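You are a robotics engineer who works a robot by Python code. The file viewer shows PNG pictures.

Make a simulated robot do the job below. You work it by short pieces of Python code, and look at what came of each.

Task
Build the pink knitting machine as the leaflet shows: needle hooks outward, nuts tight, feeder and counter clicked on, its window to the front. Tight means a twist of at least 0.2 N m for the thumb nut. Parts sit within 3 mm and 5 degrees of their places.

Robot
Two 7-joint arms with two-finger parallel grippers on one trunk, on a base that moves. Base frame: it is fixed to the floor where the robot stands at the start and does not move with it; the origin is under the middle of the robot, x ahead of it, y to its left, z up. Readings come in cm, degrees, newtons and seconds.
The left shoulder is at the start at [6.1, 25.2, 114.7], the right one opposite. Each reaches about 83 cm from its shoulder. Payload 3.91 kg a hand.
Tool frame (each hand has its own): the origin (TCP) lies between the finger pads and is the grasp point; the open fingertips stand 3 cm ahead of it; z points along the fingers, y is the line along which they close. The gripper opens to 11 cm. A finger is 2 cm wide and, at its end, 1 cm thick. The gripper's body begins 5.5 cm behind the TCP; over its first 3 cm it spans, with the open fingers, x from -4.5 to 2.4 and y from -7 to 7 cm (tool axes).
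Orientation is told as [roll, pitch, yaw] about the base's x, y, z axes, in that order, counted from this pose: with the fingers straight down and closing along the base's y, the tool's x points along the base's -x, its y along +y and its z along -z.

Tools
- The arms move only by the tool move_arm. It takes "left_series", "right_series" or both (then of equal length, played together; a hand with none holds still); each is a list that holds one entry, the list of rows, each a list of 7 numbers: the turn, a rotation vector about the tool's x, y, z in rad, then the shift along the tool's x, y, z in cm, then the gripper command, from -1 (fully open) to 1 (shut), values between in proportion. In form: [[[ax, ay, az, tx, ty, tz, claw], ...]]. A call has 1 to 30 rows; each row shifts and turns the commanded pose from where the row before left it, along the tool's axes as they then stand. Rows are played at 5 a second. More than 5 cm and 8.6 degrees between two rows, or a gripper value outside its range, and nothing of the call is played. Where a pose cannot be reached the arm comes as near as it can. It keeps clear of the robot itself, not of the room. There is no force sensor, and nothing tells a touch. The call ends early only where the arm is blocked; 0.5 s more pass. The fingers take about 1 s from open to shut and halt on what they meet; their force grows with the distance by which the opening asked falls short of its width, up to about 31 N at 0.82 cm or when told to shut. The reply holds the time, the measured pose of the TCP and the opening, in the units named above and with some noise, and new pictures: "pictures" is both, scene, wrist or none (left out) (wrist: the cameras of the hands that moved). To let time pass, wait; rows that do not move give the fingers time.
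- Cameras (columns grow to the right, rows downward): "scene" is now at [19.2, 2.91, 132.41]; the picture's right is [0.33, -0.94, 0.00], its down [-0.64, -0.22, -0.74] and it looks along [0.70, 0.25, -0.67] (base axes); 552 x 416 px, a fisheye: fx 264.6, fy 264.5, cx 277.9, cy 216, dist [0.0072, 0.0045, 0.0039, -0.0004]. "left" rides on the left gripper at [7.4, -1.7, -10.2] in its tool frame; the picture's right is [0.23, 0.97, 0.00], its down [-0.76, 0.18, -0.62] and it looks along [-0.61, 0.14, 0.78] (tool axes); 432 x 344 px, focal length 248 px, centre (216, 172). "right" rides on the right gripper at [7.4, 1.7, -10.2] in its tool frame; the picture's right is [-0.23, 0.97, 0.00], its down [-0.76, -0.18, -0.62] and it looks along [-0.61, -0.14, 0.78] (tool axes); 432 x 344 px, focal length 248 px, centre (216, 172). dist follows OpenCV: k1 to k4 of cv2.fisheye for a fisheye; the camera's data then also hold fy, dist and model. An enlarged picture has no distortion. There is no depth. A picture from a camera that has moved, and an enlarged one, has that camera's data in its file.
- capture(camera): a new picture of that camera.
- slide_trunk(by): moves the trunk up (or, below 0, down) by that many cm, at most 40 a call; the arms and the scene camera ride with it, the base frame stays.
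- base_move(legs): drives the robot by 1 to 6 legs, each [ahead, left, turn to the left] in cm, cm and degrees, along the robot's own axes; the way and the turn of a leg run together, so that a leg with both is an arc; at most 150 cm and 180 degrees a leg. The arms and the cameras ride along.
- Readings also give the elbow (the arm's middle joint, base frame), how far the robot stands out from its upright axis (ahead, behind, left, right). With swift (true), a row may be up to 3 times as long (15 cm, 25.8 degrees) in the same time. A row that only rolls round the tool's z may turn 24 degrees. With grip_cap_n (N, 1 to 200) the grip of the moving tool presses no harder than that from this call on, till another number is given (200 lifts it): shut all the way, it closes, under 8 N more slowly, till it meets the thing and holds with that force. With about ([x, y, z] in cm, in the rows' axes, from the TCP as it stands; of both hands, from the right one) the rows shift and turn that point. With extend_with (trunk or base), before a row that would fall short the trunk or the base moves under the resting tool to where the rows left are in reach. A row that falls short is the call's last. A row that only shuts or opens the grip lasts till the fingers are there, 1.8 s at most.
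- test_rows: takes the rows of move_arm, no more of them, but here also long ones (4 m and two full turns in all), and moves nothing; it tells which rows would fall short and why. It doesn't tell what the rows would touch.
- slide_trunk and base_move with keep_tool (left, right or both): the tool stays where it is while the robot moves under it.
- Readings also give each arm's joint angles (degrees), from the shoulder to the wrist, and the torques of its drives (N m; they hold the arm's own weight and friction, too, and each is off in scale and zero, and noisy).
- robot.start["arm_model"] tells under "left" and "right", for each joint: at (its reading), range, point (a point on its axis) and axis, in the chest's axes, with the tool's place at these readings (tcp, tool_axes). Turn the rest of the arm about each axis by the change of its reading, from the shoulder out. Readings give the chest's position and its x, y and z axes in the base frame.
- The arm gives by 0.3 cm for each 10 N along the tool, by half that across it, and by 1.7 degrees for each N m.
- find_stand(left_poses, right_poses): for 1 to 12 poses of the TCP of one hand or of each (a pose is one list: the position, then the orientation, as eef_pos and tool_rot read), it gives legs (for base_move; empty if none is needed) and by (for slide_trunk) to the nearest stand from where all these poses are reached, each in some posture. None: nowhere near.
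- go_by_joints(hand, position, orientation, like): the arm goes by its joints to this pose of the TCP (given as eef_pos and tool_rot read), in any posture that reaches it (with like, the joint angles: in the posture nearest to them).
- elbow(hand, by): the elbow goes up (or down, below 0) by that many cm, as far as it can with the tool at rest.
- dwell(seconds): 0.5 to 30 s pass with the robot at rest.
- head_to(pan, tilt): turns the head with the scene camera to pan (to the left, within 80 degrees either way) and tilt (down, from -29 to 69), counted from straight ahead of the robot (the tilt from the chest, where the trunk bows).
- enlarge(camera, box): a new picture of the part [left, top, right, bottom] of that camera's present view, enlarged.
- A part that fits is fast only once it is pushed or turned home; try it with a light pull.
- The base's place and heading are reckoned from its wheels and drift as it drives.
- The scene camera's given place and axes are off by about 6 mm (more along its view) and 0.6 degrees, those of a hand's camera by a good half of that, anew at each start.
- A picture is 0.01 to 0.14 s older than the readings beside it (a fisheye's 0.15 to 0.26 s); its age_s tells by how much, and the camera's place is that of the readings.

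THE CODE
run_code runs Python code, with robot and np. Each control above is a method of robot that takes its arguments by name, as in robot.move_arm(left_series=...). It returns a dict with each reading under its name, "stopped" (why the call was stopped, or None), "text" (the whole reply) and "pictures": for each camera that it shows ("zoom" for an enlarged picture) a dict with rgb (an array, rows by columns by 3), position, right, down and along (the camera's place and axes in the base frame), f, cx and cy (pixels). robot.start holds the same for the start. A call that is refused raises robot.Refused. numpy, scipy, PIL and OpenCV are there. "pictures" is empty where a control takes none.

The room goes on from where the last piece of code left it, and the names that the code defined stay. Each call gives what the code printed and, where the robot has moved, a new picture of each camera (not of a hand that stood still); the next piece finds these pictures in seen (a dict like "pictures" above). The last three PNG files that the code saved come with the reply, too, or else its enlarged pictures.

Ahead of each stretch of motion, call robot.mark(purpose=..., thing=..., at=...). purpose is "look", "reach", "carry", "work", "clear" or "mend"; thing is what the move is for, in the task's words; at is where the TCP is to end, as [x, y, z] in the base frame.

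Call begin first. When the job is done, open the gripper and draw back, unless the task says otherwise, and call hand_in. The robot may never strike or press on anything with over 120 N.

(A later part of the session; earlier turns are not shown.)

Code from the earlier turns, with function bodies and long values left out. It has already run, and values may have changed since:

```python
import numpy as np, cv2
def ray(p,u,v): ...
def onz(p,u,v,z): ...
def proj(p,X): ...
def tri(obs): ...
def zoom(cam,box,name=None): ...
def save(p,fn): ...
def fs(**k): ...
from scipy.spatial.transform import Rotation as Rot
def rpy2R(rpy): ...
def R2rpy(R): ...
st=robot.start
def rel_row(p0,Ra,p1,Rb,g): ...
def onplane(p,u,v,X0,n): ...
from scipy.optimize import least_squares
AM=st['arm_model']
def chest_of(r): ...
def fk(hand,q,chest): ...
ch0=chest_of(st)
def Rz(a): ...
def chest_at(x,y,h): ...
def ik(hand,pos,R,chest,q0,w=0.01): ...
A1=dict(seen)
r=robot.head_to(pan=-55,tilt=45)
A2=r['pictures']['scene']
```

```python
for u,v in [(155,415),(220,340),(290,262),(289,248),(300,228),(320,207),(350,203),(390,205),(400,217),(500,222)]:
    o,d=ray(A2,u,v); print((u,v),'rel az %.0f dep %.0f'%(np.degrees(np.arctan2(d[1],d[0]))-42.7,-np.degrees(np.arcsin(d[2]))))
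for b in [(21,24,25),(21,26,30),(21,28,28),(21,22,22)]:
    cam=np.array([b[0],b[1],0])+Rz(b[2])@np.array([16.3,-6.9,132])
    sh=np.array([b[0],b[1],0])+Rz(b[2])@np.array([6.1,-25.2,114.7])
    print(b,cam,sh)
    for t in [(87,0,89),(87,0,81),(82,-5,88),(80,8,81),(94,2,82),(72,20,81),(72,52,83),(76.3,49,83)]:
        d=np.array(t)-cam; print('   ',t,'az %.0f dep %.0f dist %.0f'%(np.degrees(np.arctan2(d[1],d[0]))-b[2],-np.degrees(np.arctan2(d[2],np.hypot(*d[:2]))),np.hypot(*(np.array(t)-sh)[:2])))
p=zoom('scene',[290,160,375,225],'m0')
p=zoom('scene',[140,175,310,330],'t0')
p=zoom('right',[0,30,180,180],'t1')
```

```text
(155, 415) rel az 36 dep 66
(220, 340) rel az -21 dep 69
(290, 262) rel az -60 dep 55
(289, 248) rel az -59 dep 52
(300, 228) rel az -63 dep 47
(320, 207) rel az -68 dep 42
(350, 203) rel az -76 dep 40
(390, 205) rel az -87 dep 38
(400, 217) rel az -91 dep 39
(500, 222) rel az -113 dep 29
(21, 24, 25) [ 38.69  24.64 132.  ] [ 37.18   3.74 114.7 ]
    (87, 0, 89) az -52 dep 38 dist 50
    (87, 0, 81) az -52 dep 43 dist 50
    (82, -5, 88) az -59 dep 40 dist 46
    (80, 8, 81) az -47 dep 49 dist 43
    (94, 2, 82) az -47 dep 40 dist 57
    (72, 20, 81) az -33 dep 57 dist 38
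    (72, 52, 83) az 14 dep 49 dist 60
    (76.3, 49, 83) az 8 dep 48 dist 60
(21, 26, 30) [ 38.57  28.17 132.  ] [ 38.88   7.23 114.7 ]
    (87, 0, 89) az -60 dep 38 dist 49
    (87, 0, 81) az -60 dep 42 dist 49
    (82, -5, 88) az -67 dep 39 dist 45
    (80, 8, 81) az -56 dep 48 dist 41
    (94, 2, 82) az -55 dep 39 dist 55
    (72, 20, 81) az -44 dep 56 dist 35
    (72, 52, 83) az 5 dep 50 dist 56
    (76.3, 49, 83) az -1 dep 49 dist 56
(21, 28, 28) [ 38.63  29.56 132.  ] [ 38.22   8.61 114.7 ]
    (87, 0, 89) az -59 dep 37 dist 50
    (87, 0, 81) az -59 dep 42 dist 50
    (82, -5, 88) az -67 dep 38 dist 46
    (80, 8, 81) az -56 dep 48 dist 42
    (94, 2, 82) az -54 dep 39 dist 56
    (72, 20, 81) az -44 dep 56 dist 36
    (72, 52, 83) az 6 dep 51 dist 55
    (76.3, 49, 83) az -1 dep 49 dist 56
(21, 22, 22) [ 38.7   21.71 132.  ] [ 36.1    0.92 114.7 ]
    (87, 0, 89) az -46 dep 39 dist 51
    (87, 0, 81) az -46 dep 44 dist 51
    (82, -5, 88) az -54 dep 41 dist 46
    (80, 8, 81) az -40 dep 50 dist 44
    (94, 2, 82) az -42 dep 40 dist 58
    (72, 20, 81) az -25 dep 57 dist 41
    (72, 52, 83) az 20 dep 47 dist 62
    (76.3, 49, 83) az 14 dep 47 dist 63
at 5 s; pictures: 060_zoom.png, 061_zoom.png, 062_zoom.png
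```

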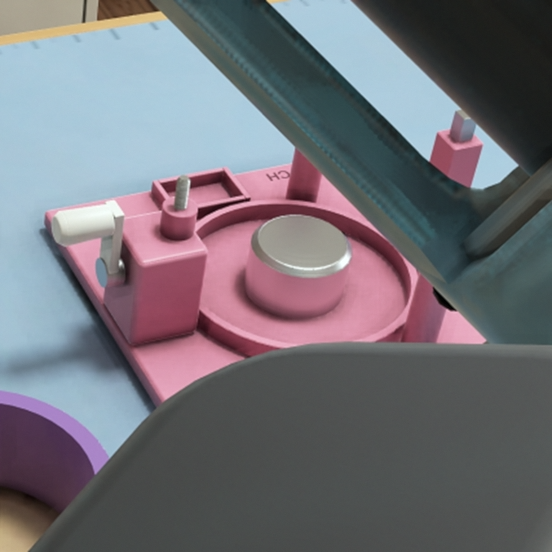

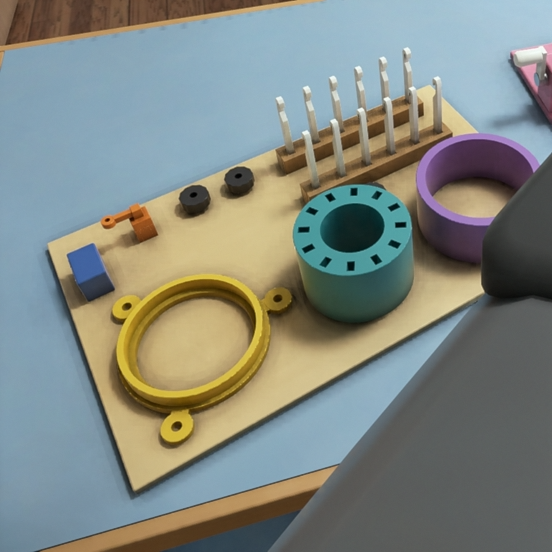

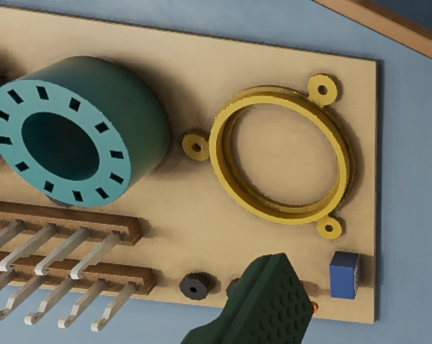

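```python
robot.mark(purpose='reach',thing='parts of the knitting machine',at=[60,46,116])
d=Rz(-35.35)@np.array([20.8-12.92,27.5-26.36,0])
r=robot.base_move(legs=[[float(d[0]),float(d[1]),-14.7]])
print(r['text']); cur=r
```

```text
time: 6.5
left_eef_pos: [38.7, 76.2, 110.47]
left_tool_rot: [-0.1, 0.0, 27.7]
left_grip_width: 10.99
left_joint angles: [6.3, 117.3, 34.2, 121.5, 118.2, -86.6, 43.4]
left_joint torques: [9.33, 8.63, 4.91, -3.32, -0.08, 0.14, -0.1]
left_elbow: [8.4, 82.0, 129.81]
right_eef_pos: [59.78, 46.31, 115.76]
right_tool_rot: [0.0, 0.0, 27.6]
right_grip_width: 10.99
right_joint angles: [139.3, 14.9, -83.9, 93.3, 113.8, -100.2, 81.8]
right_joint torques: [16.46, 1.55, 7.68, -3.41, -0.08, 0.01, 0.0]
right_elbow: [67.41, 16.94, 128.15]
trunk travel left (down, up): [-41.0, 10.4]
robot x, y, heading: [20.98, 27.71, 27.9]
stands out: [47.6, 28.7, 62.0, 36.9]
chest position: [24.67, 29.51, 115.6]
chest axes: [[0.7984, 0.417, -0.4345], [-0.463, 0.8863, -0.0003], [0.385, 0.2014, 0.9007]]
head pan, tilt: [-55.0, 44.9]
at 7 s; pictures: scene, right, left
```

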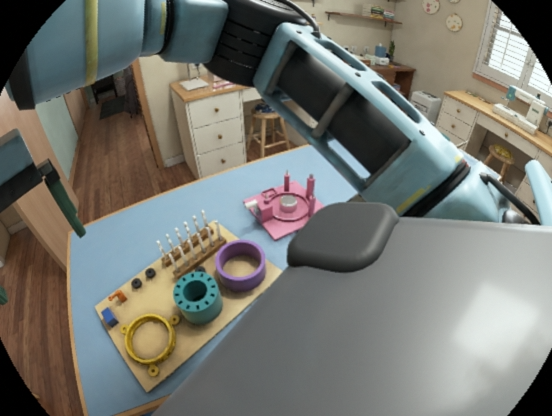

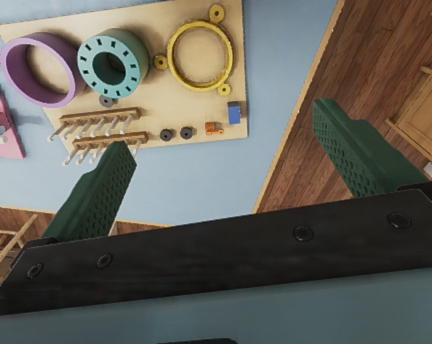

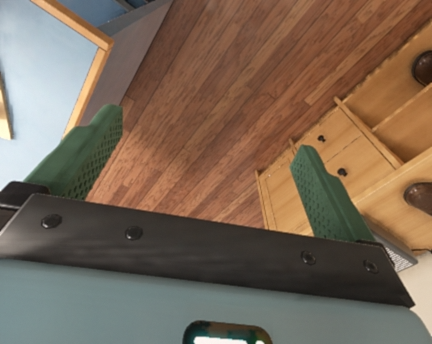

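```python
r=robot.capture(camera='right'); print(r.keys()); print(r['text'])
for i in range(4):
    r=robot.capture(camera='right'); p=r['pictures']['right']; print(p['position'],np.array(p['along']).tolist(),np.array(p['right']).tolist())
p=zoom('scene',[240,160,330,245],'m1')
p=zoom('right',[0,0,130,175],'t2')
p=zoom('right',[140,0,260,150],'t3')
```

```text
dict_keys(['stopped', 'text', 'taken', 'pictures'])
taken
[ 52.54  44.14 126.12] [0.6053, 0.1543, -0.7808] [-0.2478, 0.9688, -0.0007]
[ 52.54  44.14 126.12] [0.6053, 0.1543, -0.7808] [-0.2478, 0.9688, -0.0007]
[ 52.54  44.14 126.12] [0.6053, 0.1543, -0.7808] [-0.2478, 0.9688, -0.0007]
[ 52.54  44.14 126.12] [0.6053, 0.1543, -0.7808] [-0.2478, 0.9688, -0.0007]
at 7 s; pictures: 070_zoom.png, 071_zoom.png, 072_zoom.png
```

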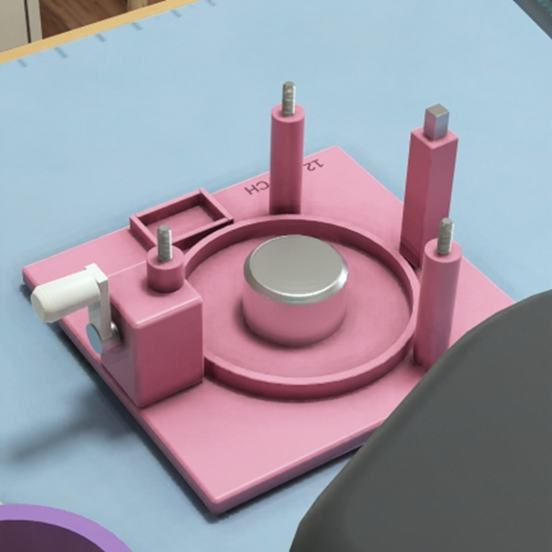

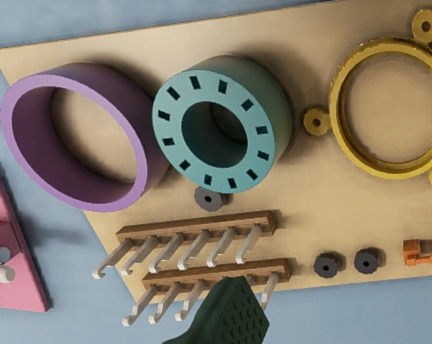

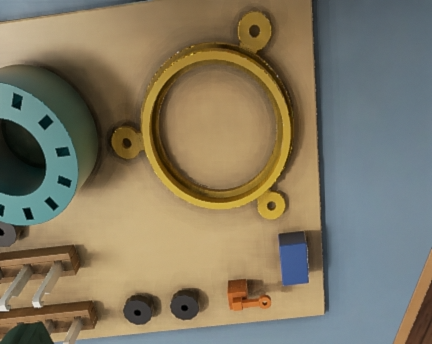

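```python
print(cur['pictures']['scene']['position'], seen['right']['position'], seen['right']['along'])
from matplotlib.path import Path as MPath
```

```text
[ 38.11  28.68 132.04] [ 52.54  44.14 126.12] [ 0.61  0.15 -0.78]
Traceback (most recent call last):
  File "code20", line 3, in <module>
    from matplotlib.path import Path as MPath
ModuleNotFoundError: No module named 'matplotlib'
at 7 s; pictures: none, as the robot has not moved
```

```python
ch=chest_of(cur)
p=st['pictures']['right']; Rt=rpy2R(st['right_tool_rot'])
CAM_t=Rt.T@(p['position']-np.array(st['right_eef_pos'])); CAM_R=Rt.T@np.array([p['right'],p['down'],p['along']]).T
print(CAM_t,CAM_R)
mask=np.ones((344,432),np.uint8)
for poly in [[(0,255),(30,243),(432,186),(432,344),(0,344)],[(40,240),(85,172),(100,165),(110,143),(125,140),(137,165),(110,235)],[(313,100),(330,98),(352,120),(365,120),(425,183),(355,197),(313,135)]]:
    cv2.fillPoly(mask,[np.array(poly,np.int32)],0)
def handcam(pos,R,t=None,CR=None):
    t=CAM_t if t is None else t; CR=CAM_R if CR is None else CR
    W=R@CR
    return dict(position=pos+R@t,right=W[:,0],down=W[:,1],along=W[:,2],f=247.8,cx=216,cy=172)
def projN(p,X):
    q=np.asarray(X,float)-p['position']; z=q@p['along']
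    return np.c_[p['cx']+p['f']*(q@p['right'])/z,p['cy']+p['f']*(q@p['down'])/z],z
def visible(p,X):
    uv,z=projN(p,X); ok=(z>1)&(uv[:,0]>2)&(uv[:,0]<429)&(uv[:,1]>2)&(uv[:,1]<341)
    ii=np.clip(uv.astype(int),0,[431,343]); return ok&(mask[ii[:,1],ii[:,0]]>0)
BL=np.array([76.,2,80.6]);TL=np.array([65.3,1,103.5]);W=np.array([3.2,-41.2,0])
G=np.array([BL+a*W+b*(TL-BL) for a in np.linspace(0,1,7) for b in np.linspace(0.02,1,5)])
nB=np.cross(TL-BL,W);nB/=np.linalg.norm(nB); nB*=np.sign(nB[0]); print(nB)
rng=np.random.default_rng(0); rg=np.array(AM['right']['range']); qn=np.array(cur['right_joint angles'])
res=[]
for it in range(60000):
    pos=rng.uniform([75,-22,100],[105,20,128]); rpy=rng.uniform([-45,-35,-180],[45,35,180]); R=rpy2R(rpy)
    if np.linalg.norm(pos-19*R[:,2]-np.array([38.2,8.2,114.7]))>60: continue
    c=handcam(pos,R); v=visible(c,G)
    if v.mean()<0.97: continue
    d=c['position']-G; dist=np.linalg.norm(d,axis=1); q=(d@nB)/dist**2
    res.append((q.min(),pos,rpy,v.mean()))
res.sort(key=lambda a:-a[0]); print(len(res))
k=0
for s,pos,rpy,v in res[:150]:
    q,e=ik('right',pos,rpy2R(rpy),ch,np.array([130,80,-95,80,92,-100,0.]))
    mg=np.minimum(q-rg[:,0],rg[:,1]-q).min()
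    if e<0.2 and mg>3:
        print(round(s*100,2),pos.round(0),rpy.round(0),v.round(2),q.round(0),fk('right',q,ch)[2][3].round(0)); k+=1
        if k>20: break
```

```text
[  7.34   1.65 -10.2 ] [[-0.23 -0.76 -0.61]
 [ 0.97 -0.18 -0.14]
 [-0.   -0.62  0.78]]
[0.9  0.07 0.42]
200
0.77 [ 77. -19. 124.] [   3.   13. -131.] 0.97 [ 55. 126. -24.  77. 126. -95. 134.] [ 45. -20. 132.]
at 7 s; pictures: none, as the robot has not moved
```

```python
def rodr(a,th):
    K=np.array([[0,-a[2],a[1]],[a[2],0,-a[0]],[-a[1],a[0],0]])
    return np.eye(3)+np.sin(th)[:,None,None]*K+(1-np.cos(th))[:,None,None]*(K@K)
def fkN(hand,Q,chest):
    m=AM[hand];n=len(Q);R=np.tile(np.eye(3),(n,1,1));t=np.zeros((n,3));pts=[]
    for i in range(7):
        a=np.array(m['axis'][i],float);a/=np.linalg.norm(a);p=np.array(m['point'][i],float)
        pts.append(R@p+t);Ri=rodr(a,np.radians(Q[:,i]-m['at'][i]))
        t=t+np.einsum('nij,nj->ni',R,p-Ri@p);R=R@Ri
    c,C=chest
    return c+(R@np.array(m['tcp'])+t)@C.T, C@R@np.array(m['tool_axes']).T, c+np.stack(pts,1)@C.T
N=400000
Q=rng.uniform([100,10,-125,15,40,-110,-165],[160,110,-55,110,160,-10,165],(N,7))
Pq,Rq,Pts=fkN('right',Q,ch)
Wc=Rq@CAM_R; Cc=Pq+Rq@CAM_t
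ok=(Pq[:,2]>100)&(Cc[:,0]>72)&(Pts[:,3,2]>116)
idx=np.where(ok)[0]
D=G[None]-Cc[idx][:,None]; c=np.einsum('ngi,nij->ngj',D,Wc[idx])
u=216+247.8*c[...,0]/c[...,2]; v=172+247.8*c[...,1]/c[...,2]
vis=(c[...,2]>1)&(u>2)&(u<429)&(v>2)&(v<341); vis&=mask[np.clip(v,0,343).astype(int),np.clip(u,0,431).astype(int)]>0
qual=(-(D@nB)/(D**2).sum(-1))
for thr in (0.99,0.9,0.8):
    sel=np.where(vis.mean(1)>thr)[0]; sel=sel[np.argsort(-qual[sel].min(1))][:8]
    print(thr)
    for s in sel:
        i=idx[s]; print('  ',round(100*qual[s].min(),2),Pq[i].round(0),R2rpy(Rq[i]).round(0),Q[i].round(0),Pts[i,3].round(0),Cc[i].round(0))
```

```text
0.99
   0.25 [ 79.  22. 113.] [-18. -22. -36.] [ 157.   37. -123.   95.  107. -107.  112.] [ 66.   2. 132.] [ 74.  32. 119.]
0.9
   0.25 [ 79.  22. 113.] [-18. -22. -36.] [ 157.   37. -123.   95.  107. -107.  112.] [ 66.   2. 132.] [ 74.  32. 119.]
0.8
   0.41 [ 84.  31. 119.] [  28.  -10. -143.] [ 155.   18. -125.   65.  110. -110. -160.] [ 65.  13. 134.] [ 89.  39. 128.]
   0.25 [ 79.  22. 113.] [-18. -22. -36.] [ 157.   37. -123.   95.  107. -107.  112.] [ 66.   2. 132.] [ 74.  32. 119.]
   0.23 [ 72. -41. 104.] [ -25.   41. -167.] [ 103.  106.  -88.   21.  147. -101.  105.] [ 48. -24. 116.] [ 73. -46. 115.]
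   0.23 [ 82.  24. 108.] [ 10. -43. -58.] [ 149.   38. -121.  107.   80. -104.  141.] [ 68.   3. 129.] [ 75.  34. 111.]
at 7 s; pictures: none, as the robot has not moved
```

```python
dtm=cv2.distanceTransform((1-np.pad(mask[3:-3,3:-3],403)).astype(np.uint8),cv2.DIST_L2,3)
def score(Q,wv=0.02):
    Pq,Rq,Pts=fkN('right',Q,ch); Wc=Rq@CAM_R; Cc=Pq+Rq@CAM_t
    D=G[None]-Cc[:,None]; c=np.einsum('ngi,nij->ngj',D,Wc); z=np.maximum(c[...,2],1)
    u=216+247.8*c[...,0]/z; v=172+247.8*c[...,1]/z
    out=dtm[np.clip(v+400,0,1143).astype(int),np.clip(u+400,0,1231).astype(int)]
    qual=(-(D@nB)/(D**2).sum(-1))*100
    pen=np.maximum(0,104-Pq[:,2])+np.maximum(0,118-Pts[:,3,2])
    return qual.min(1)+0.5*qual.mean(1)-wv*out.mean(1)*10-0.2*pen-0.002*np.abs(Q-qn).sum(1), qual,(out==0).mean(1)
lo=np.array([60,-10,-140,12,0,-111,-165]);hi=np.array([165,135,-20,135,160,-5,165])
for seed in range(8):
    rng=np.random.default_rng(seed); Q=rng.uniform(lo,hi,(6000,7))
    for it in range(25):
        s,_,_=score(Q); E=Q[np.argsort(-s)[:150]]
        Q=np.clip(rng.multivariate_normal(E.mean(0),np.cov(E.T)*1.3+1e-3*np.eye(7),2000),lo,hi); Q[:150]=E
    s,ql,vv=score(Q); i=np.argmax(s); a,b,c=fk('right',Q[i],ch)
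    print(round(s[i],2),ql[i].min().round(2),ql[i].mean().round(2),vv[i].round(2),a.round(0),R2rpy(b).round(0),Q[i].round(0),c[3].round(0),(a+b@CAM_t).round(0))
```

```text
2.05 1.63 2.25 0.94 [ 90. -20. 109.] [   6.  -22. -160.] [ 147.   58. -138.   28.   98. -111.  146.] [ 66.  -8. 123.] [100. -16. 116.]
1.87 1.51 2.1 0.89 [ 92. -19. 112.] [   7.  -19. -156.] [ 140.   52. -124.   12.   88. -111.  134.] [ 68.  -4. 123.] [101. -15. 119.]
2.02 1.61 2.23 0.94 [ 90. -20. 110.] [   6.  -22. -159.] [ 150.   60. -138.   31.   97. -111.  147.] [ 66.  -9. 123.] [100. -16. 117.]
2.0 1.58 2.23 0.94 [ 90. -18. 109.] [   6.  -23. -158.] [ 149.   58. -140.   31.   99. -111.  148.] [ 66.  -8. 123.] [100. -15. 116.]
2.03 1.6 2.25 0.94 [ 90. -19. 109.] [   6.  -24. -159.] [ 147.   57. -140.   28.  100. -111.  146.] [ 66.  -7. 123.] [100. -15. 116.]
2.01 1.59 2.23 0.91 [ 90. -19. 109.] [   6.  -22. -158.] [ 148.   58. -138.   29.   99. -111.  146.] [ 66.  -8. 123.] [100. -16. 116.]
2.01 1.6 2.21 0.94 [ 90. -20. 110.] [   6.  -21. -160.] [ 147.   58. -137.   26.   98. -111.  144.] [ 66.  -8. 123.] [100. -17. 117.]
2.02 1.6 2.24 0.94 [ 90. -19. 109.] [   6.  -23. -159.] [ 148.   58. -139.   30.   99. -111.  146.] [ 66.  -8. 123.] [100. -16. 116.]
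at 7 s; pictures: none, as the robot has not moved
```

```python
from scipy.spatial.transform import Slerp
class S: pass
H=S(); H.pos=np.array([59.78,46.31,115.85]); H.R=rpy2R([0,0,27.7]); H.g=-1.0; H.last=cur; H.log=[]
def gcmd(w): return float(np.clip(1-2*w/11.0,-1,1))
def Ry(yaw,roll=0,pitch=0): return rpy2R([roll,pitch,yaw])
def plan(wps,start=None,vmax=4.0,wmax=8.0,ease=True):
    # wps: list of dict(p,R,g,v(optional speed cm/row), b(optional blend share)); returns poses per row
    p0,R0_,g0=start if start else (H.pos,H.R,H.g)
    ps=[np.array(p0,float)];Rs=[R0_];gs=[g0];T=[0.]
    for w in wps:
        p=np.array(w.get('p',ps[-1]),float);R=w.get('R',Rs[-1]);g=w.get('g',gs[-1])
        ang=np.degrees(np.linalg.norm(Rot.from_matrix(Rs[-1].T@R).as_rotvec()))
        dt=max(np.linalg.norm(p-ps[-1])/w.get('v',vmax),ang/w.get('w',wmax),w.get('t',0),1e-3)
        ps.append(p);Rs.append(R);gs.append(g);T.append(T[-1]+dt)
    T=np.array(T);ps=np.array(ps);sl=Slerp(T,Rot.from_matrix(np.array(Rs)))
    n=int(np.ceil(T[-1]-1e-6)); 
    e=1 if (ease and n>=3) else 0
    w=np.ones(n+e)
    if e: w[0]=w[-1]=0.5
    tt=np.clip(np.cumsum(w)/w.sum()*T[-1],0,T[-1])
    return [(np.array([np.interp(t,T,ps[:,k]) for k in range(3)]),sl(t).as_matrix(),float(np.interp(t,T,gs))) for t in tt]
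def torows(poses,start=None):
    p,R=(start[0],start[1]) if start else (H.pos,H.R); rows=[]
    for p1,R1,g in poses:
        rows.append(rel_row(p,R,p1,R1,g)); p,R=p1,R1
    return rows
def test(poses):
    rows=torows(poses)
    if len(rows)>30:
        k=int(np.ceil(len(poses)/30)); ps=poses[::-1][::k][::-1]; rows=torows(ps)
    return robot.test_rows(right_series=[rows])['text']
def meas(r=None):
    r=r or H.last
    return np.array(r['right_eef_pos'],float),rpy2R(r['right_tool_rot'])
def show(r=None):
    r=r or H.last; p,R=meas(r)
    print('t',r['time'],'pos',p,'rot',r['right_tool_rot'],'grip',r['right_grip_width'],'| err',(p-H.pos).round(2),np.degrees(Rot.from_matrix(R@H.R.T).as_rotvec()).round(2))
    print('   q',r['right_joint angles'],'elbow',r['right_elbow'],'tq',r['right_joint torques'],'STOPPED: '+str(r['stopped']) if r['stopped'] else '')
def play(poses,pictures='none',quiet=False,**kw):
    for i in range(0,len(poses),30):
        part=poses[i:i+30]
        r=robot.move_arm(right_series=[torows(part)],pictures=pictures,**kw)
        H.pos,H.R,H.g=part[-1]; H.last=r; H.log.append((H.pos,H.R,{k:v for k,v in r.items() if k!='pictures'}))
        if r['stopped'] or any('short' in k for k in r):
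            print(r['text']); raise RuntimeError('stopped')
    if not quiet: show(r)
    return r
def go(wps,check=True,**kw):
    pk={k:kw.pop(k) for k in ('vmax','wmax','ease') if k in kw}
    poses=plan(wps,**pk)
    if check:
        t=test(poses)
        if 'every row' not in t: print(t); raise RuntimeError('unreachable')
    return play(poses,**kw)
w1=dict(p=[84,14,110],R=Ry(-62))
for w2 in [dict(p=[90,-19,109],R=Ry(-159,6,-22)),dict(p=[89,-17,109],R=Ry(-155,6,-18)),dict(p=[88,-15,109],R=Ry(-150,5,-15)),dict(p=[88,-15,107],R=Ry(-150,5,-10))]:
    ps=plan([w1,w2]); print(len(ps),test(ps), visible(handcam(np.array(w2['p'],float),w2['R']),G).mean())
```

```text
25 every row is in reach 0.7714285714285715
24 every row is in reach 0.8
24 every row is in reach 0.8
24 every row is in reach 0.6857142857142857
at 7 s; pictures: scene
```

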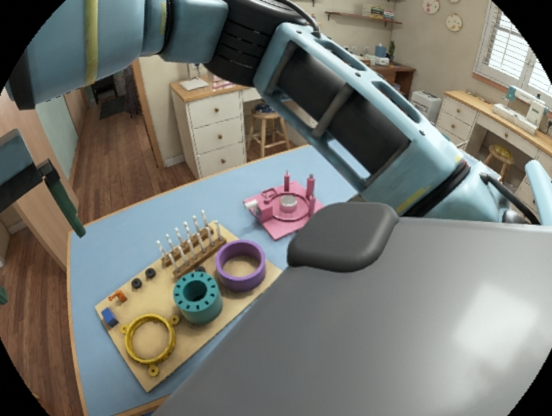

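```python
V={}
def snap(name,box=None,cam='right'):
    if box is None: p=robot.capture(camera=cam)['pictures'][cam]
    else: p=zoom(cam,box)
    p=dict(p); p['cam']=cam; p['tcp']=meas(); p['cmd']=(H.pos.copy(),H.R.copy()); V[name]=p; return p
snap('a_full'); snap('a_tray1',[0,0,130,175]); snap('a_tray2',[140,0,260,150]); snap('sc_m',[240,160,330,245],'scene'); snap('sc_t',[90,200,275,395],'scene')
robot.mark(purpose='look',thing='leaflet',at=[89,-17,109])
r=go([w1])
snap('b_full')
```

```text
t 9.6 pos [ 83.83  13.79 109.8 ] rot [0.1, 0.0, -61.8] grip 10.99 | err [-0.17 -0.21 -0.2 ] [ 0.05 -0.09  0.2 ]
   q [141.1, 63.8, -98.9, 93.5, 101.9, -102.8, 119.7] elbow [65.6, -10.03, 121.33] tq [13.44, -4.17, 8.63, -2.36, -0.07, 0.12, -0.06]
at 10 s; pictures: scene, right, 080_zoom.png, 081_zoom.png, 082_zoom.png
```

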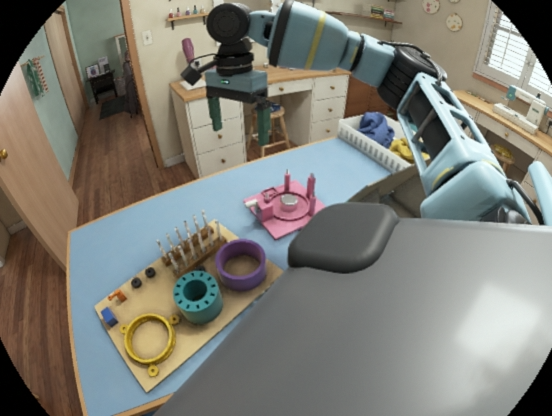

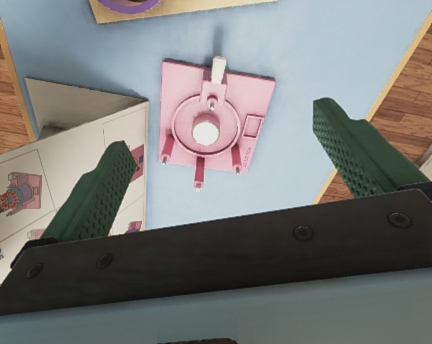

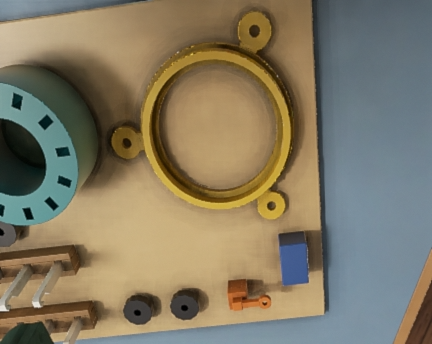

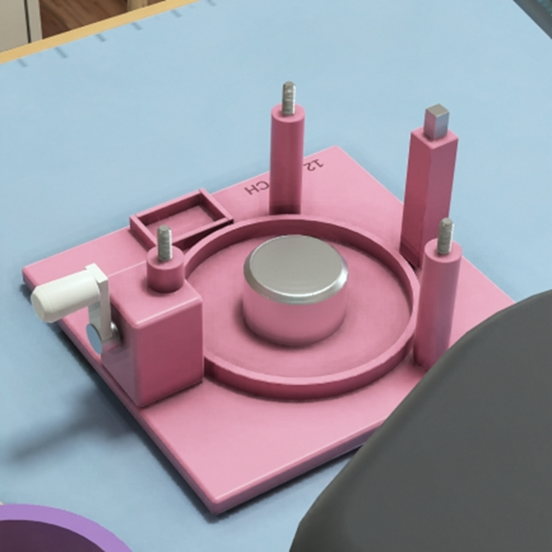

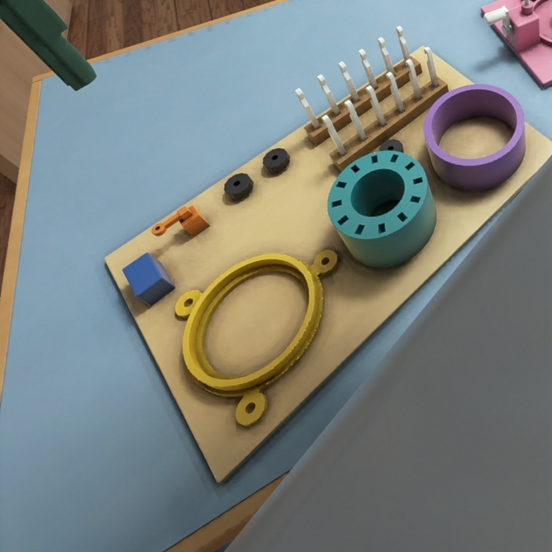

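```python
p=V['b_full']; pm,Rm=meas(); print(Rm.T@(p['position']-pm), H.last['chest position'], H.last['robot x, y, heading'])
snap('b_m',[140,50,300,195]); snap('b_m2',[160,85,260,195]); snap('b_l',[0,100,160,260])
print(tri([(V['sc_m'],289,84),(V['b_full'],239,171)]))
for u,v in [(149,99),(146,215),(26,78)]: print(onz(p,u,v,80.3))
```

```text
[  7.34   1.83 -10.33] [24.76, 29.57, 115.32] [20.99, 27.71, 27.9]
(array([92.02, -2.24, 88.43]), [0.17, 0.17])
[75.32  2.67 80.3 ]
[ 77.34 -26.36  80.3 ]
[56.25  1.14 80.3 ]
at 10 s; pictures: 087_zoom.png, 088_zoom.png, 089_zoom.png
```

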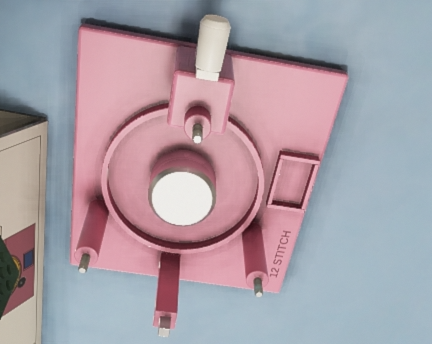

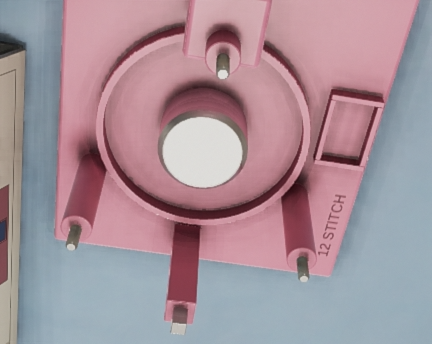

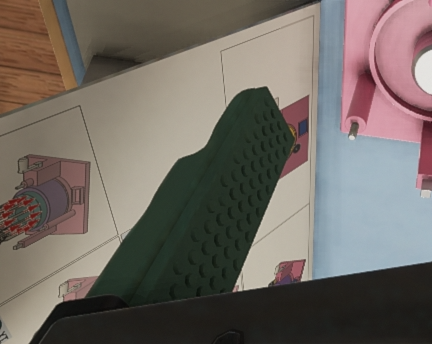

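```python
BL=np.array([75.3,2.7,80.3]);TL=np.array([65.0,2.0,103.3]);W=np.array([2.9,-41.2,0])
G=np.array([BL+a*W+b*(TL-BL) for a in np.linspace(0.02,0.98,9) for b in np.linspace(0.03,0.97,6)])
ch=chest_of(H.last); qn=np.array(H.last['right_joint angles'])
rng=np.random.default_rng(1); res=[]
for it in range(40000):
    pos=rng.uniform([84,-24,104],[96,-8,118]); rpy=rng.uniform([-12,-30,-180],[18,-5,-135]); R=rpy2R(rpy)
    if np.linalg.norm(pos-19*R[:,2]-np.array([38.2,8.2,114.7]))>63: continue
    c=handcam(pos,R); v=visible(c,G).mean()
    if v<0.85: continue
    d=c['position']-G; dist=np.linalg.norm(d,axis=1); q=(d@nB)/dist**2
    res.append((v+10*q.min(),v,100*q.min(),pos,rpy))
res.sort(key=lambda a:-a[0]); print(len(res)); k=0
for s,v,qq,pos,rpy in res[:400]:
    q,e=ik('right',pos,rpy2R(rpy),ch,np.array([147,58,-130,28,98,-111,146.]))
    if e>0.1 or q[5]<-113.5: continue
    t=test(plan([dict(p=pos,R=rpy2R(rpy))]))
    print(round(v,2),round(qq,2),pos.round(1),rpy.round(0),q.round(0),t[:60]); k+=1
    if k>12: break
```

```text
5657
0.94 1.57 [ 89.5 -18.9 110.6] [   5.  -19. -156.] [ 154.   63. -133.   38.   92. -112.  149.] every row is in reach
0.94 1.46 [ 90.4 -17.  112.6] [   4.  -17. -154.] [ 154.   60. -132.   35.   93. -113.  147.] every row is in reach
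0.94 1.45 [ 89.7 -17.4 112.7] [   9.  -18. -156.] [ 158.   63. -133.   44.   89. -113.  153.] every row is in reach
0.93 1.59 [ 90.6 -15.3 107.5] [   6.  -26. -154.] [ 145.   58. -133.   36.   95. -113.  149.] every row is in reach
at 10 s; pictures: scene
```

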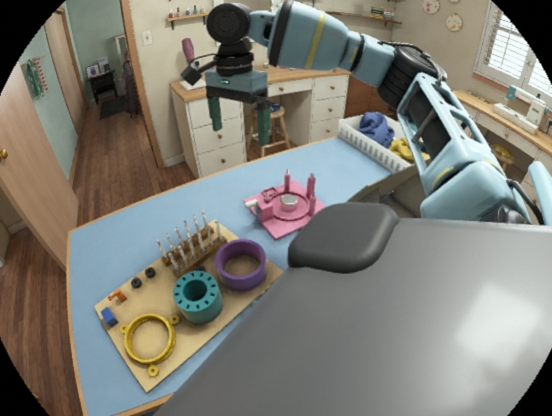

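```python
r=go([dict(p=[89.5,-18.9,110.6],R=Ry(-156,5,-19))])
p=snap('c_full'); pm,Rm=meas(); print(Rm.T@(p['position']-pm), p['position']-H.R@CAM_t-H.pos)
```

```text
t 12.6 pos [ 89.68 -19.13 110.57] rot [5.0, -19.1, -156.3] grip 10.99 | err [ 0.18 -0.23 -0.03] [-0.04  0.09 -0.3 ]
   q [149.0, 63.5, -122.0, 35.4, 85.3, -114.5, 147.5] elbow [64.88, -10.55, 122.57] tq [13.06, -9.24, 4.58, -1.4, -0.36, -0.16, 0.0] 
[  7.31   1.9  -10.33] [ 0.33 -0.49  0.11]
at 13 s; pictures: scene, right
```

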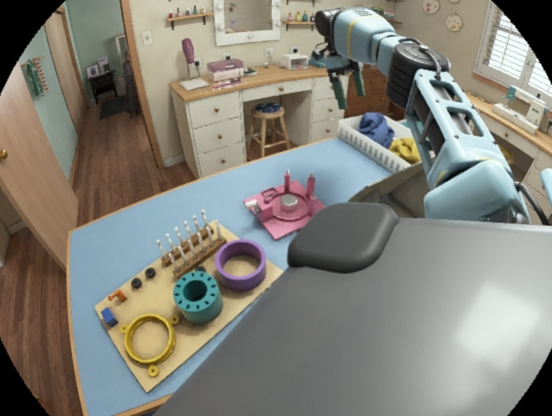

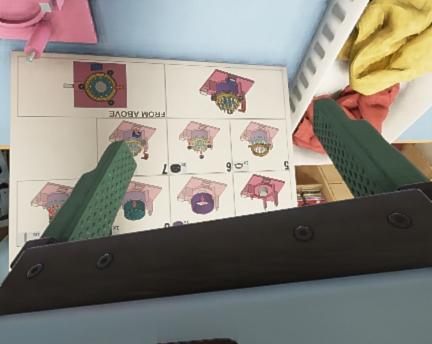

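```python
def up(p,k=2,rot=True):
    a=np.asarray(p['rgb']).astype(np.uint8)
    if rot: a=a[::-1,::-1]
    return cv2.resize(a,None,fx=k,fy=k,interpolation=cv2.INTER_CUBIC)
tiles=[]
for j,(y0) in enumerate([50,114,178]):
    row=[]
    for i,x0 in enumerate([0,80,160,240]):
        p=snap(f'L{j}{i}',[x0,y0,x0+80,y0+64]); row.append(np.asarray(p['rgb']))
    tiles.append(np.hstack(row))
print(p['rgb'].shape,p['f'])
big=np.vstack(tiles)[::-1,::-1]
save(big,'leaf.png')
```

```text
(344, 432, 3) 1332.1
at 13 s; pictures: leaf.png
```

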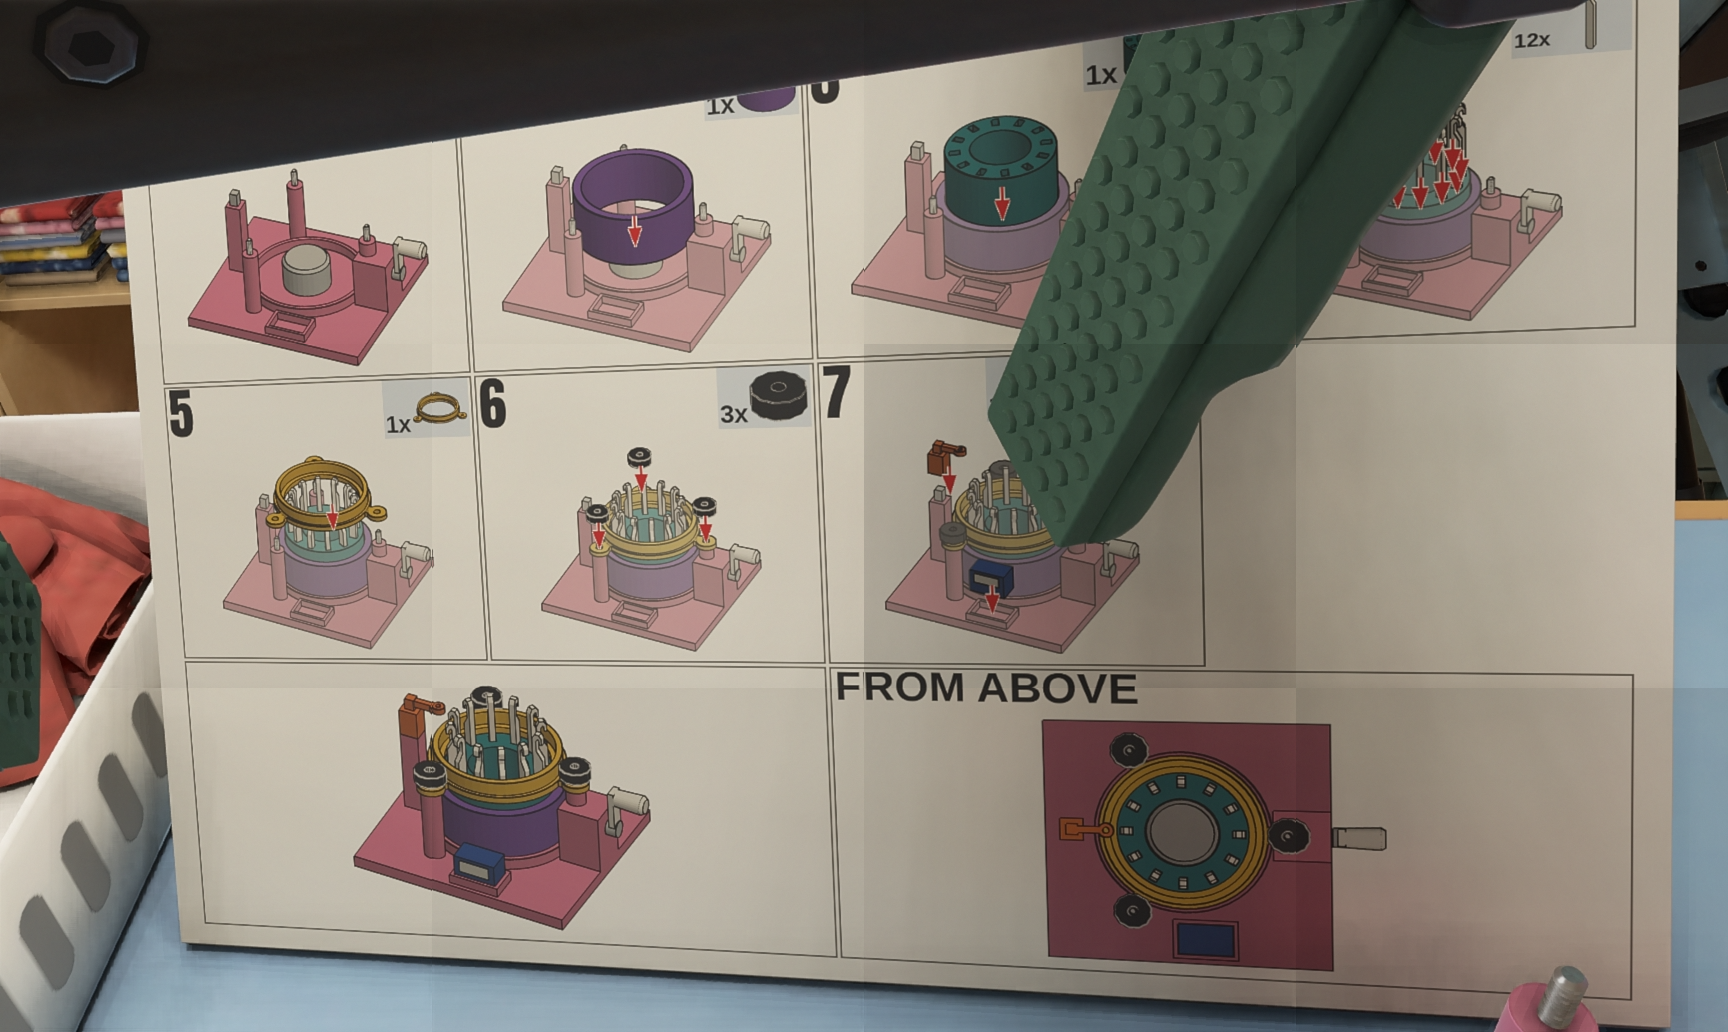

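```python
p=snap('Lf',[194,66,262,120]); save(up(p,3),'lf.png')
p=snap('La',[58,56,134,116]); save(up(p,3),'la.png')
p=snap('L7',[100,116,168,170]); p2=snap('L5',[230,116,298,170]); save(np.hstack([up(p2,2),up(p,2)]),'l7.png')
```

```text
at 13 s; pictures: lf.png, la.png, l7.png
```

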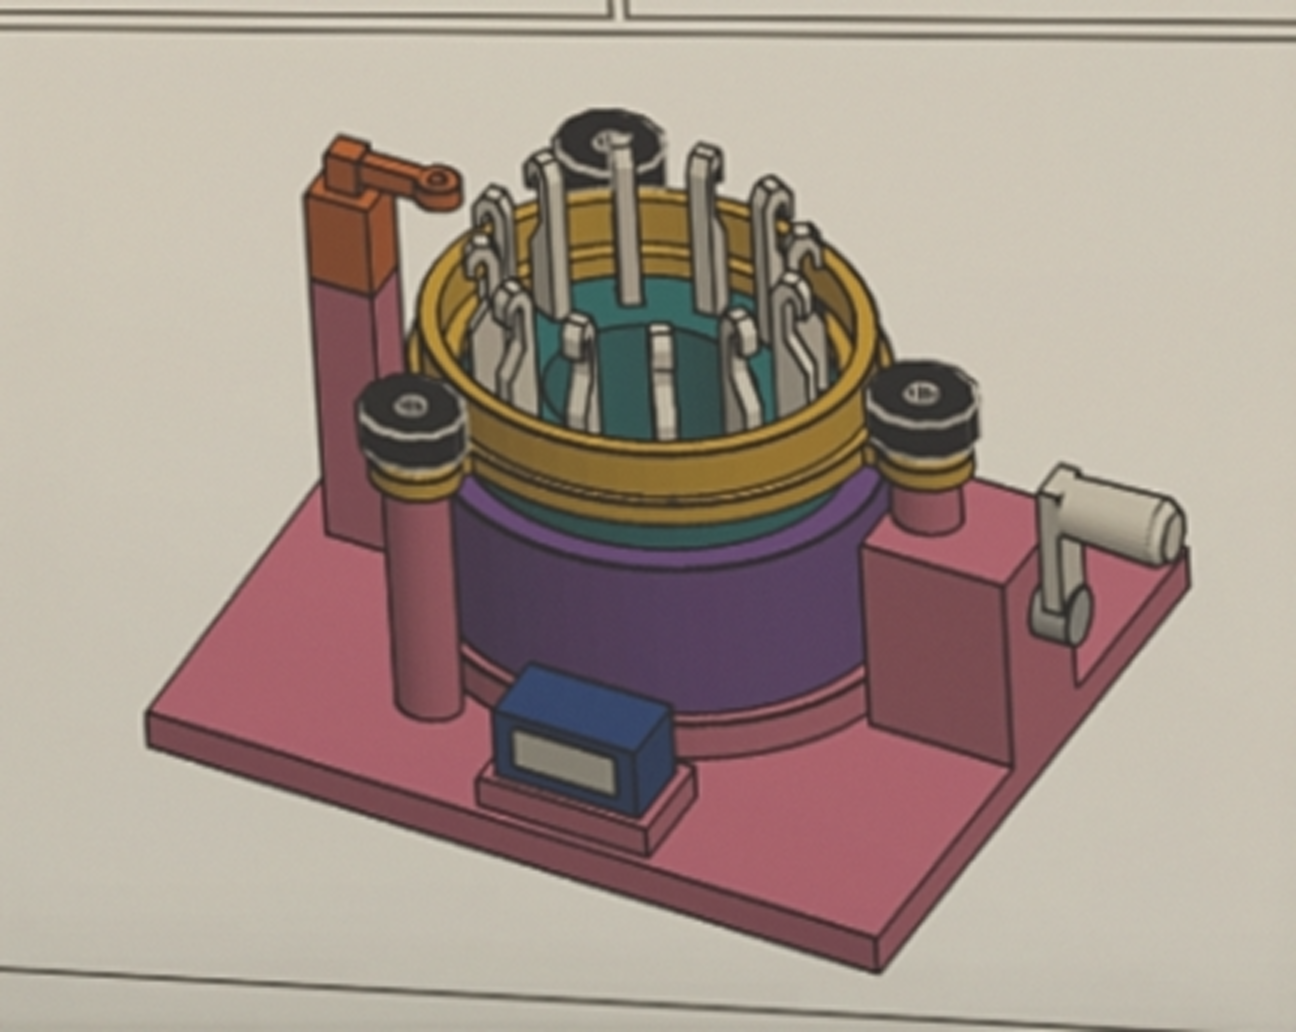

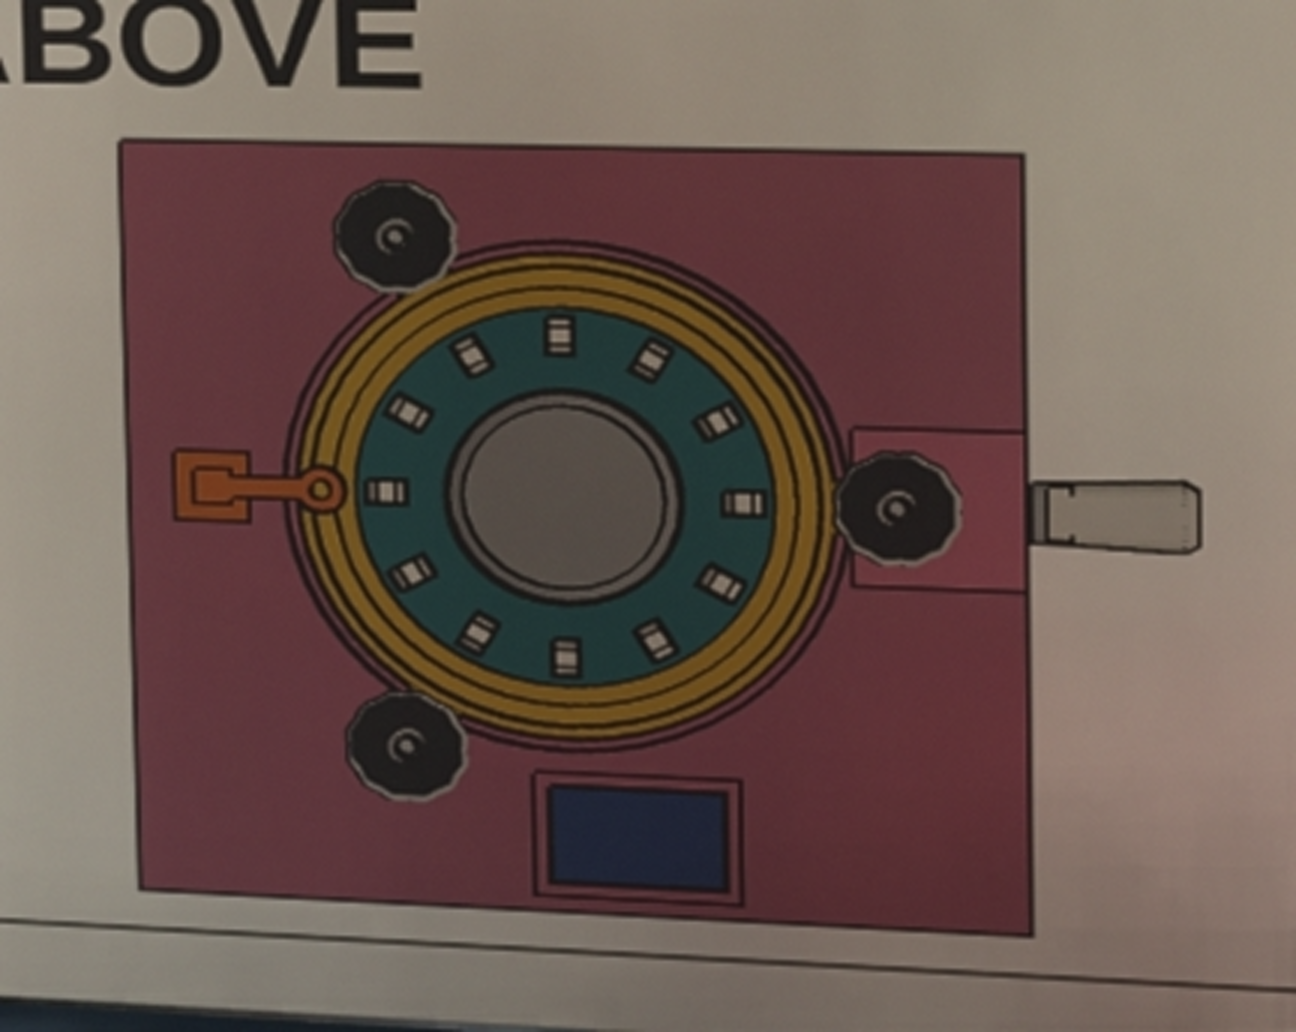

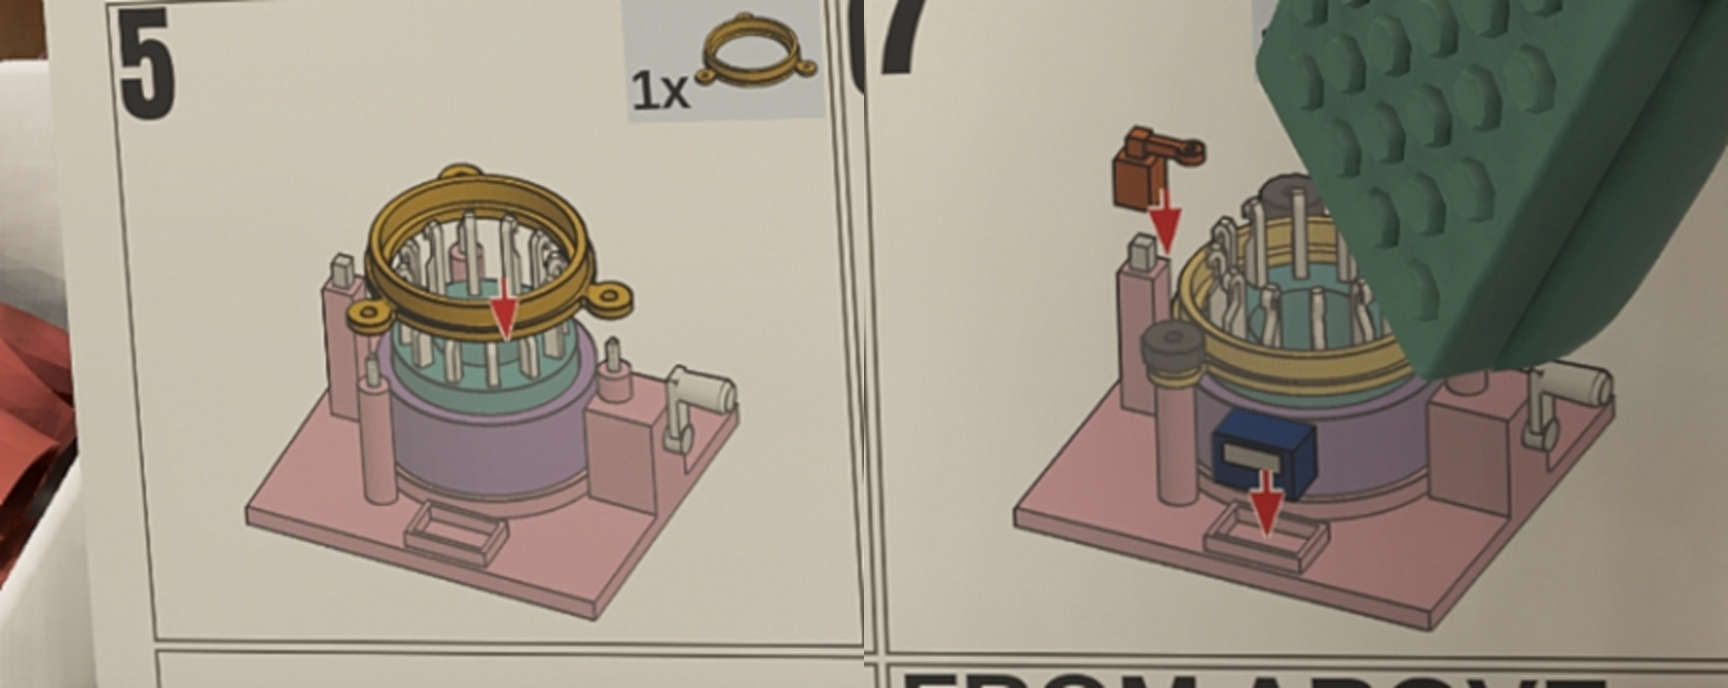

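```python
def campose(p):
    return np.array(p['position'],float), np.array([p['right'],p['down'],p['along']],float).T
for i in range(3):
    r=robot.dwell(seconds=0.5); H.last=r; pm,Rm=meas(r)
    p=robot.capture(camera='right')['pictures']['right']; c,Wc=campose(p)
    print(r['time'],pm,r['right_tool_rot'],r['chest position'],r['right_joint angles'],'| cam',c,Rm.T@(c-pm),np.degrees(Rot.from_matrix(CAM_R.T@Rm.T@Wc).as_rotvec()))
print(campose(V['c_full'])[0], fk('right',r['right_joint angles'],chest_of(r))[0])
```

```text
13.1 [ 89.69 -19.13 110.57] [5.1, -19.1, -156.2] [24.72, 29.61, 115.46] [149.1, 63.6, -122.0, 35.7, 85.2, -114.4, 147.5] | cam [ 99.61 -15.85 118.12] [  7.36   1.93 -10.41] [ 0.05 -0.08  0.14]
13.6 [ 89.69 -19.12 110.57] [5.1, -19.1, -156.2] [24.72, 29.61, 115.46] [149.1, 63.7, -122.0, 35.7, 85.2, -114.4, 147.5] | cam [ 99.6  -15.84 118.12] [  7.35   1.93 -10.4 ] [ 0.06 -0.07  0.11]
14.1 [ 89.69 -19.13 110.57] [5.1, -19.1, -156.2] [24.72, 29.61, 115.46] [149.1, 63.7, -122.0, 35.7, 85.2, -114.4, 147.5] | cam [ 99.6  -15.85 118.12] [  7.35   1.93 -10.4 ] [ 0.06 -0.08  0.11]
[ 99.54 -15.89 118.06] [ 89.6  -19.16 110.68]
at 14 s; pictures: scene
```

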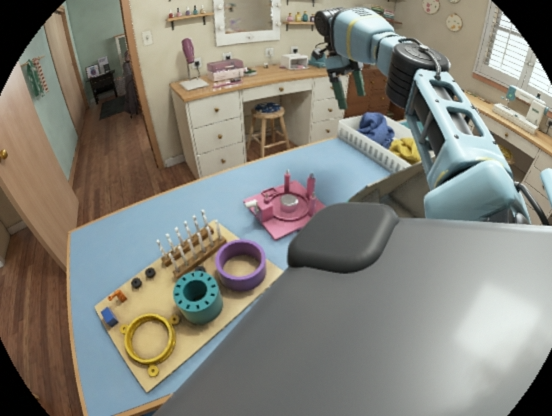

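```python
snap('c_m',[0,0,110,88])
sm=V['sc_m']; b=V['b_m2']
pts=dict(studF=((289,85),(304,277)),studB=((447,222),(72,247)),studC=((165,229),(222,73)),peg=((437,109),(178,329)),hub=((297,266),(203,152)),pockFL=((204,189),(361,169)),pockFR=((131,215),(383,98)),cornerFL=((338,146),(331,276)))
for n,(a,c) in pts.items(): print(n,tri([(sm,*a),(b,*c)]))
T=np.array([TL+a*W-b_*(TL-BL) for a in np.linspace(0.02,0.98,9) for b_ in (0.02,0.12)])
for pos,rpy in [([89,-10,110],[-5,-15,-140]),([89,-8,110],[-15,-15,-130]),([88,-5,110],[-25,-15,-120]),([87,-5,112],[-25,-15,-110]),([87,0,110],[-30,-15,-110])]:
    print(pos,rpy,visible(handcam(np.array(pos,float),rpy2R(rpy)),T).astype(int))
```

```text
studF (array([91.96, -2.4 , 88.57]), [0.07, 0.07])
studB (array([80.01, -3.5 , 88.63]), [0.08, 0.08])
studC (array([85.02,  7.46, 88.69]), [0.03, 0.03])
peg (array([86.27, -6.94, 89.35]), [0.09, 0.09])
hub (array([85.68,  0.49, 83.28]), [0.06, 0.06])
pockFL (array([94.96,  0.67, 81.31]), [0.08, 0.08])
pockFR (array([94.46,  5.1 , 81.56]), [0.06, 0.06])
cornerFL (array([96.33, -8.12, 80.09]), [0.12, 0.12])
[89, -10, 110] [-5, -15, -140] [1 1 0 0 1 1 1 1 0 1 0 1 0 0 0 0 0 0]
[89, -8, 110] [-15, -15, -130] [1 1 0 0 1 1 1 1 1 1 0 1 0 0 0 0 0 0]
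[88, -5, 110] [-25, -15, -120] [1 1 0 1 1 1 1 1 1 1 0 1 0 0 0 0 0 0]
[87, -5, 112] [-25, -15, -110] [1 1 1 1 1 1 1 1 1 1 1 1 0 1 0 0 0 0]
[87, 0, 110] [-30, -15, -110] [1 1 1 1 1 1 1 1 1 1 0 1 0 0 0 0 0 0]
at 14 s; pictures: 122_zoom.png
```

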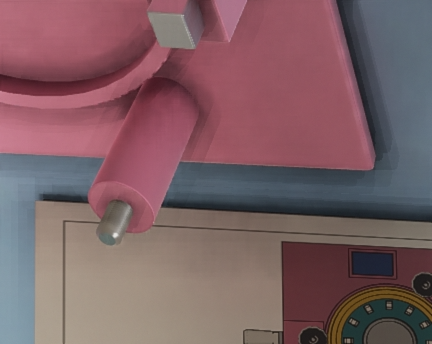

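```python
def rebase():
    H.pos,H.R=meas()
rebase()
robot.mark(purpose='reach',thing='purple ring',at=[66.5,20,85])
r=go([dict(p=[89,-9,110],R=Ry(-137,-6,-14))])
p=snap('d_full')
snap('d_m',[60,0,220,128])
tiles=[]
for j,(y0) in enumerate([70,165]):
    tiles.append(np.hstack([np.asarray(snap(f'M{j}{i}',[x0,y0,x0+120,y0+95.5])['rgb']) for i,x0 in enumerate([0,120])]))
save(cv2.resize(np.vstack(tiles)[::-1,::-1].astype(np.uint8),None,fx=1.5,fy=1.5),'leaf2.png')
```

```text
t 15.4 pos [ 88.72  -8.97 109.81] rot [-5.9, -13.7, -136.9] grip 10.99 | err [-0.28  0.03 -0.19] [ 0.13 -0.29  0.12]
   q [149.3, 67.9, -117.6, 57.9, 96.8, -114.9, 152.5] elbow [63.4, -12.37, 122.49] tq [12.85, -8.74, 7.31, -1.58, 0.03, -0.36, -0.05]
at 15 s; pictures: scene, right, leaf2.png
```

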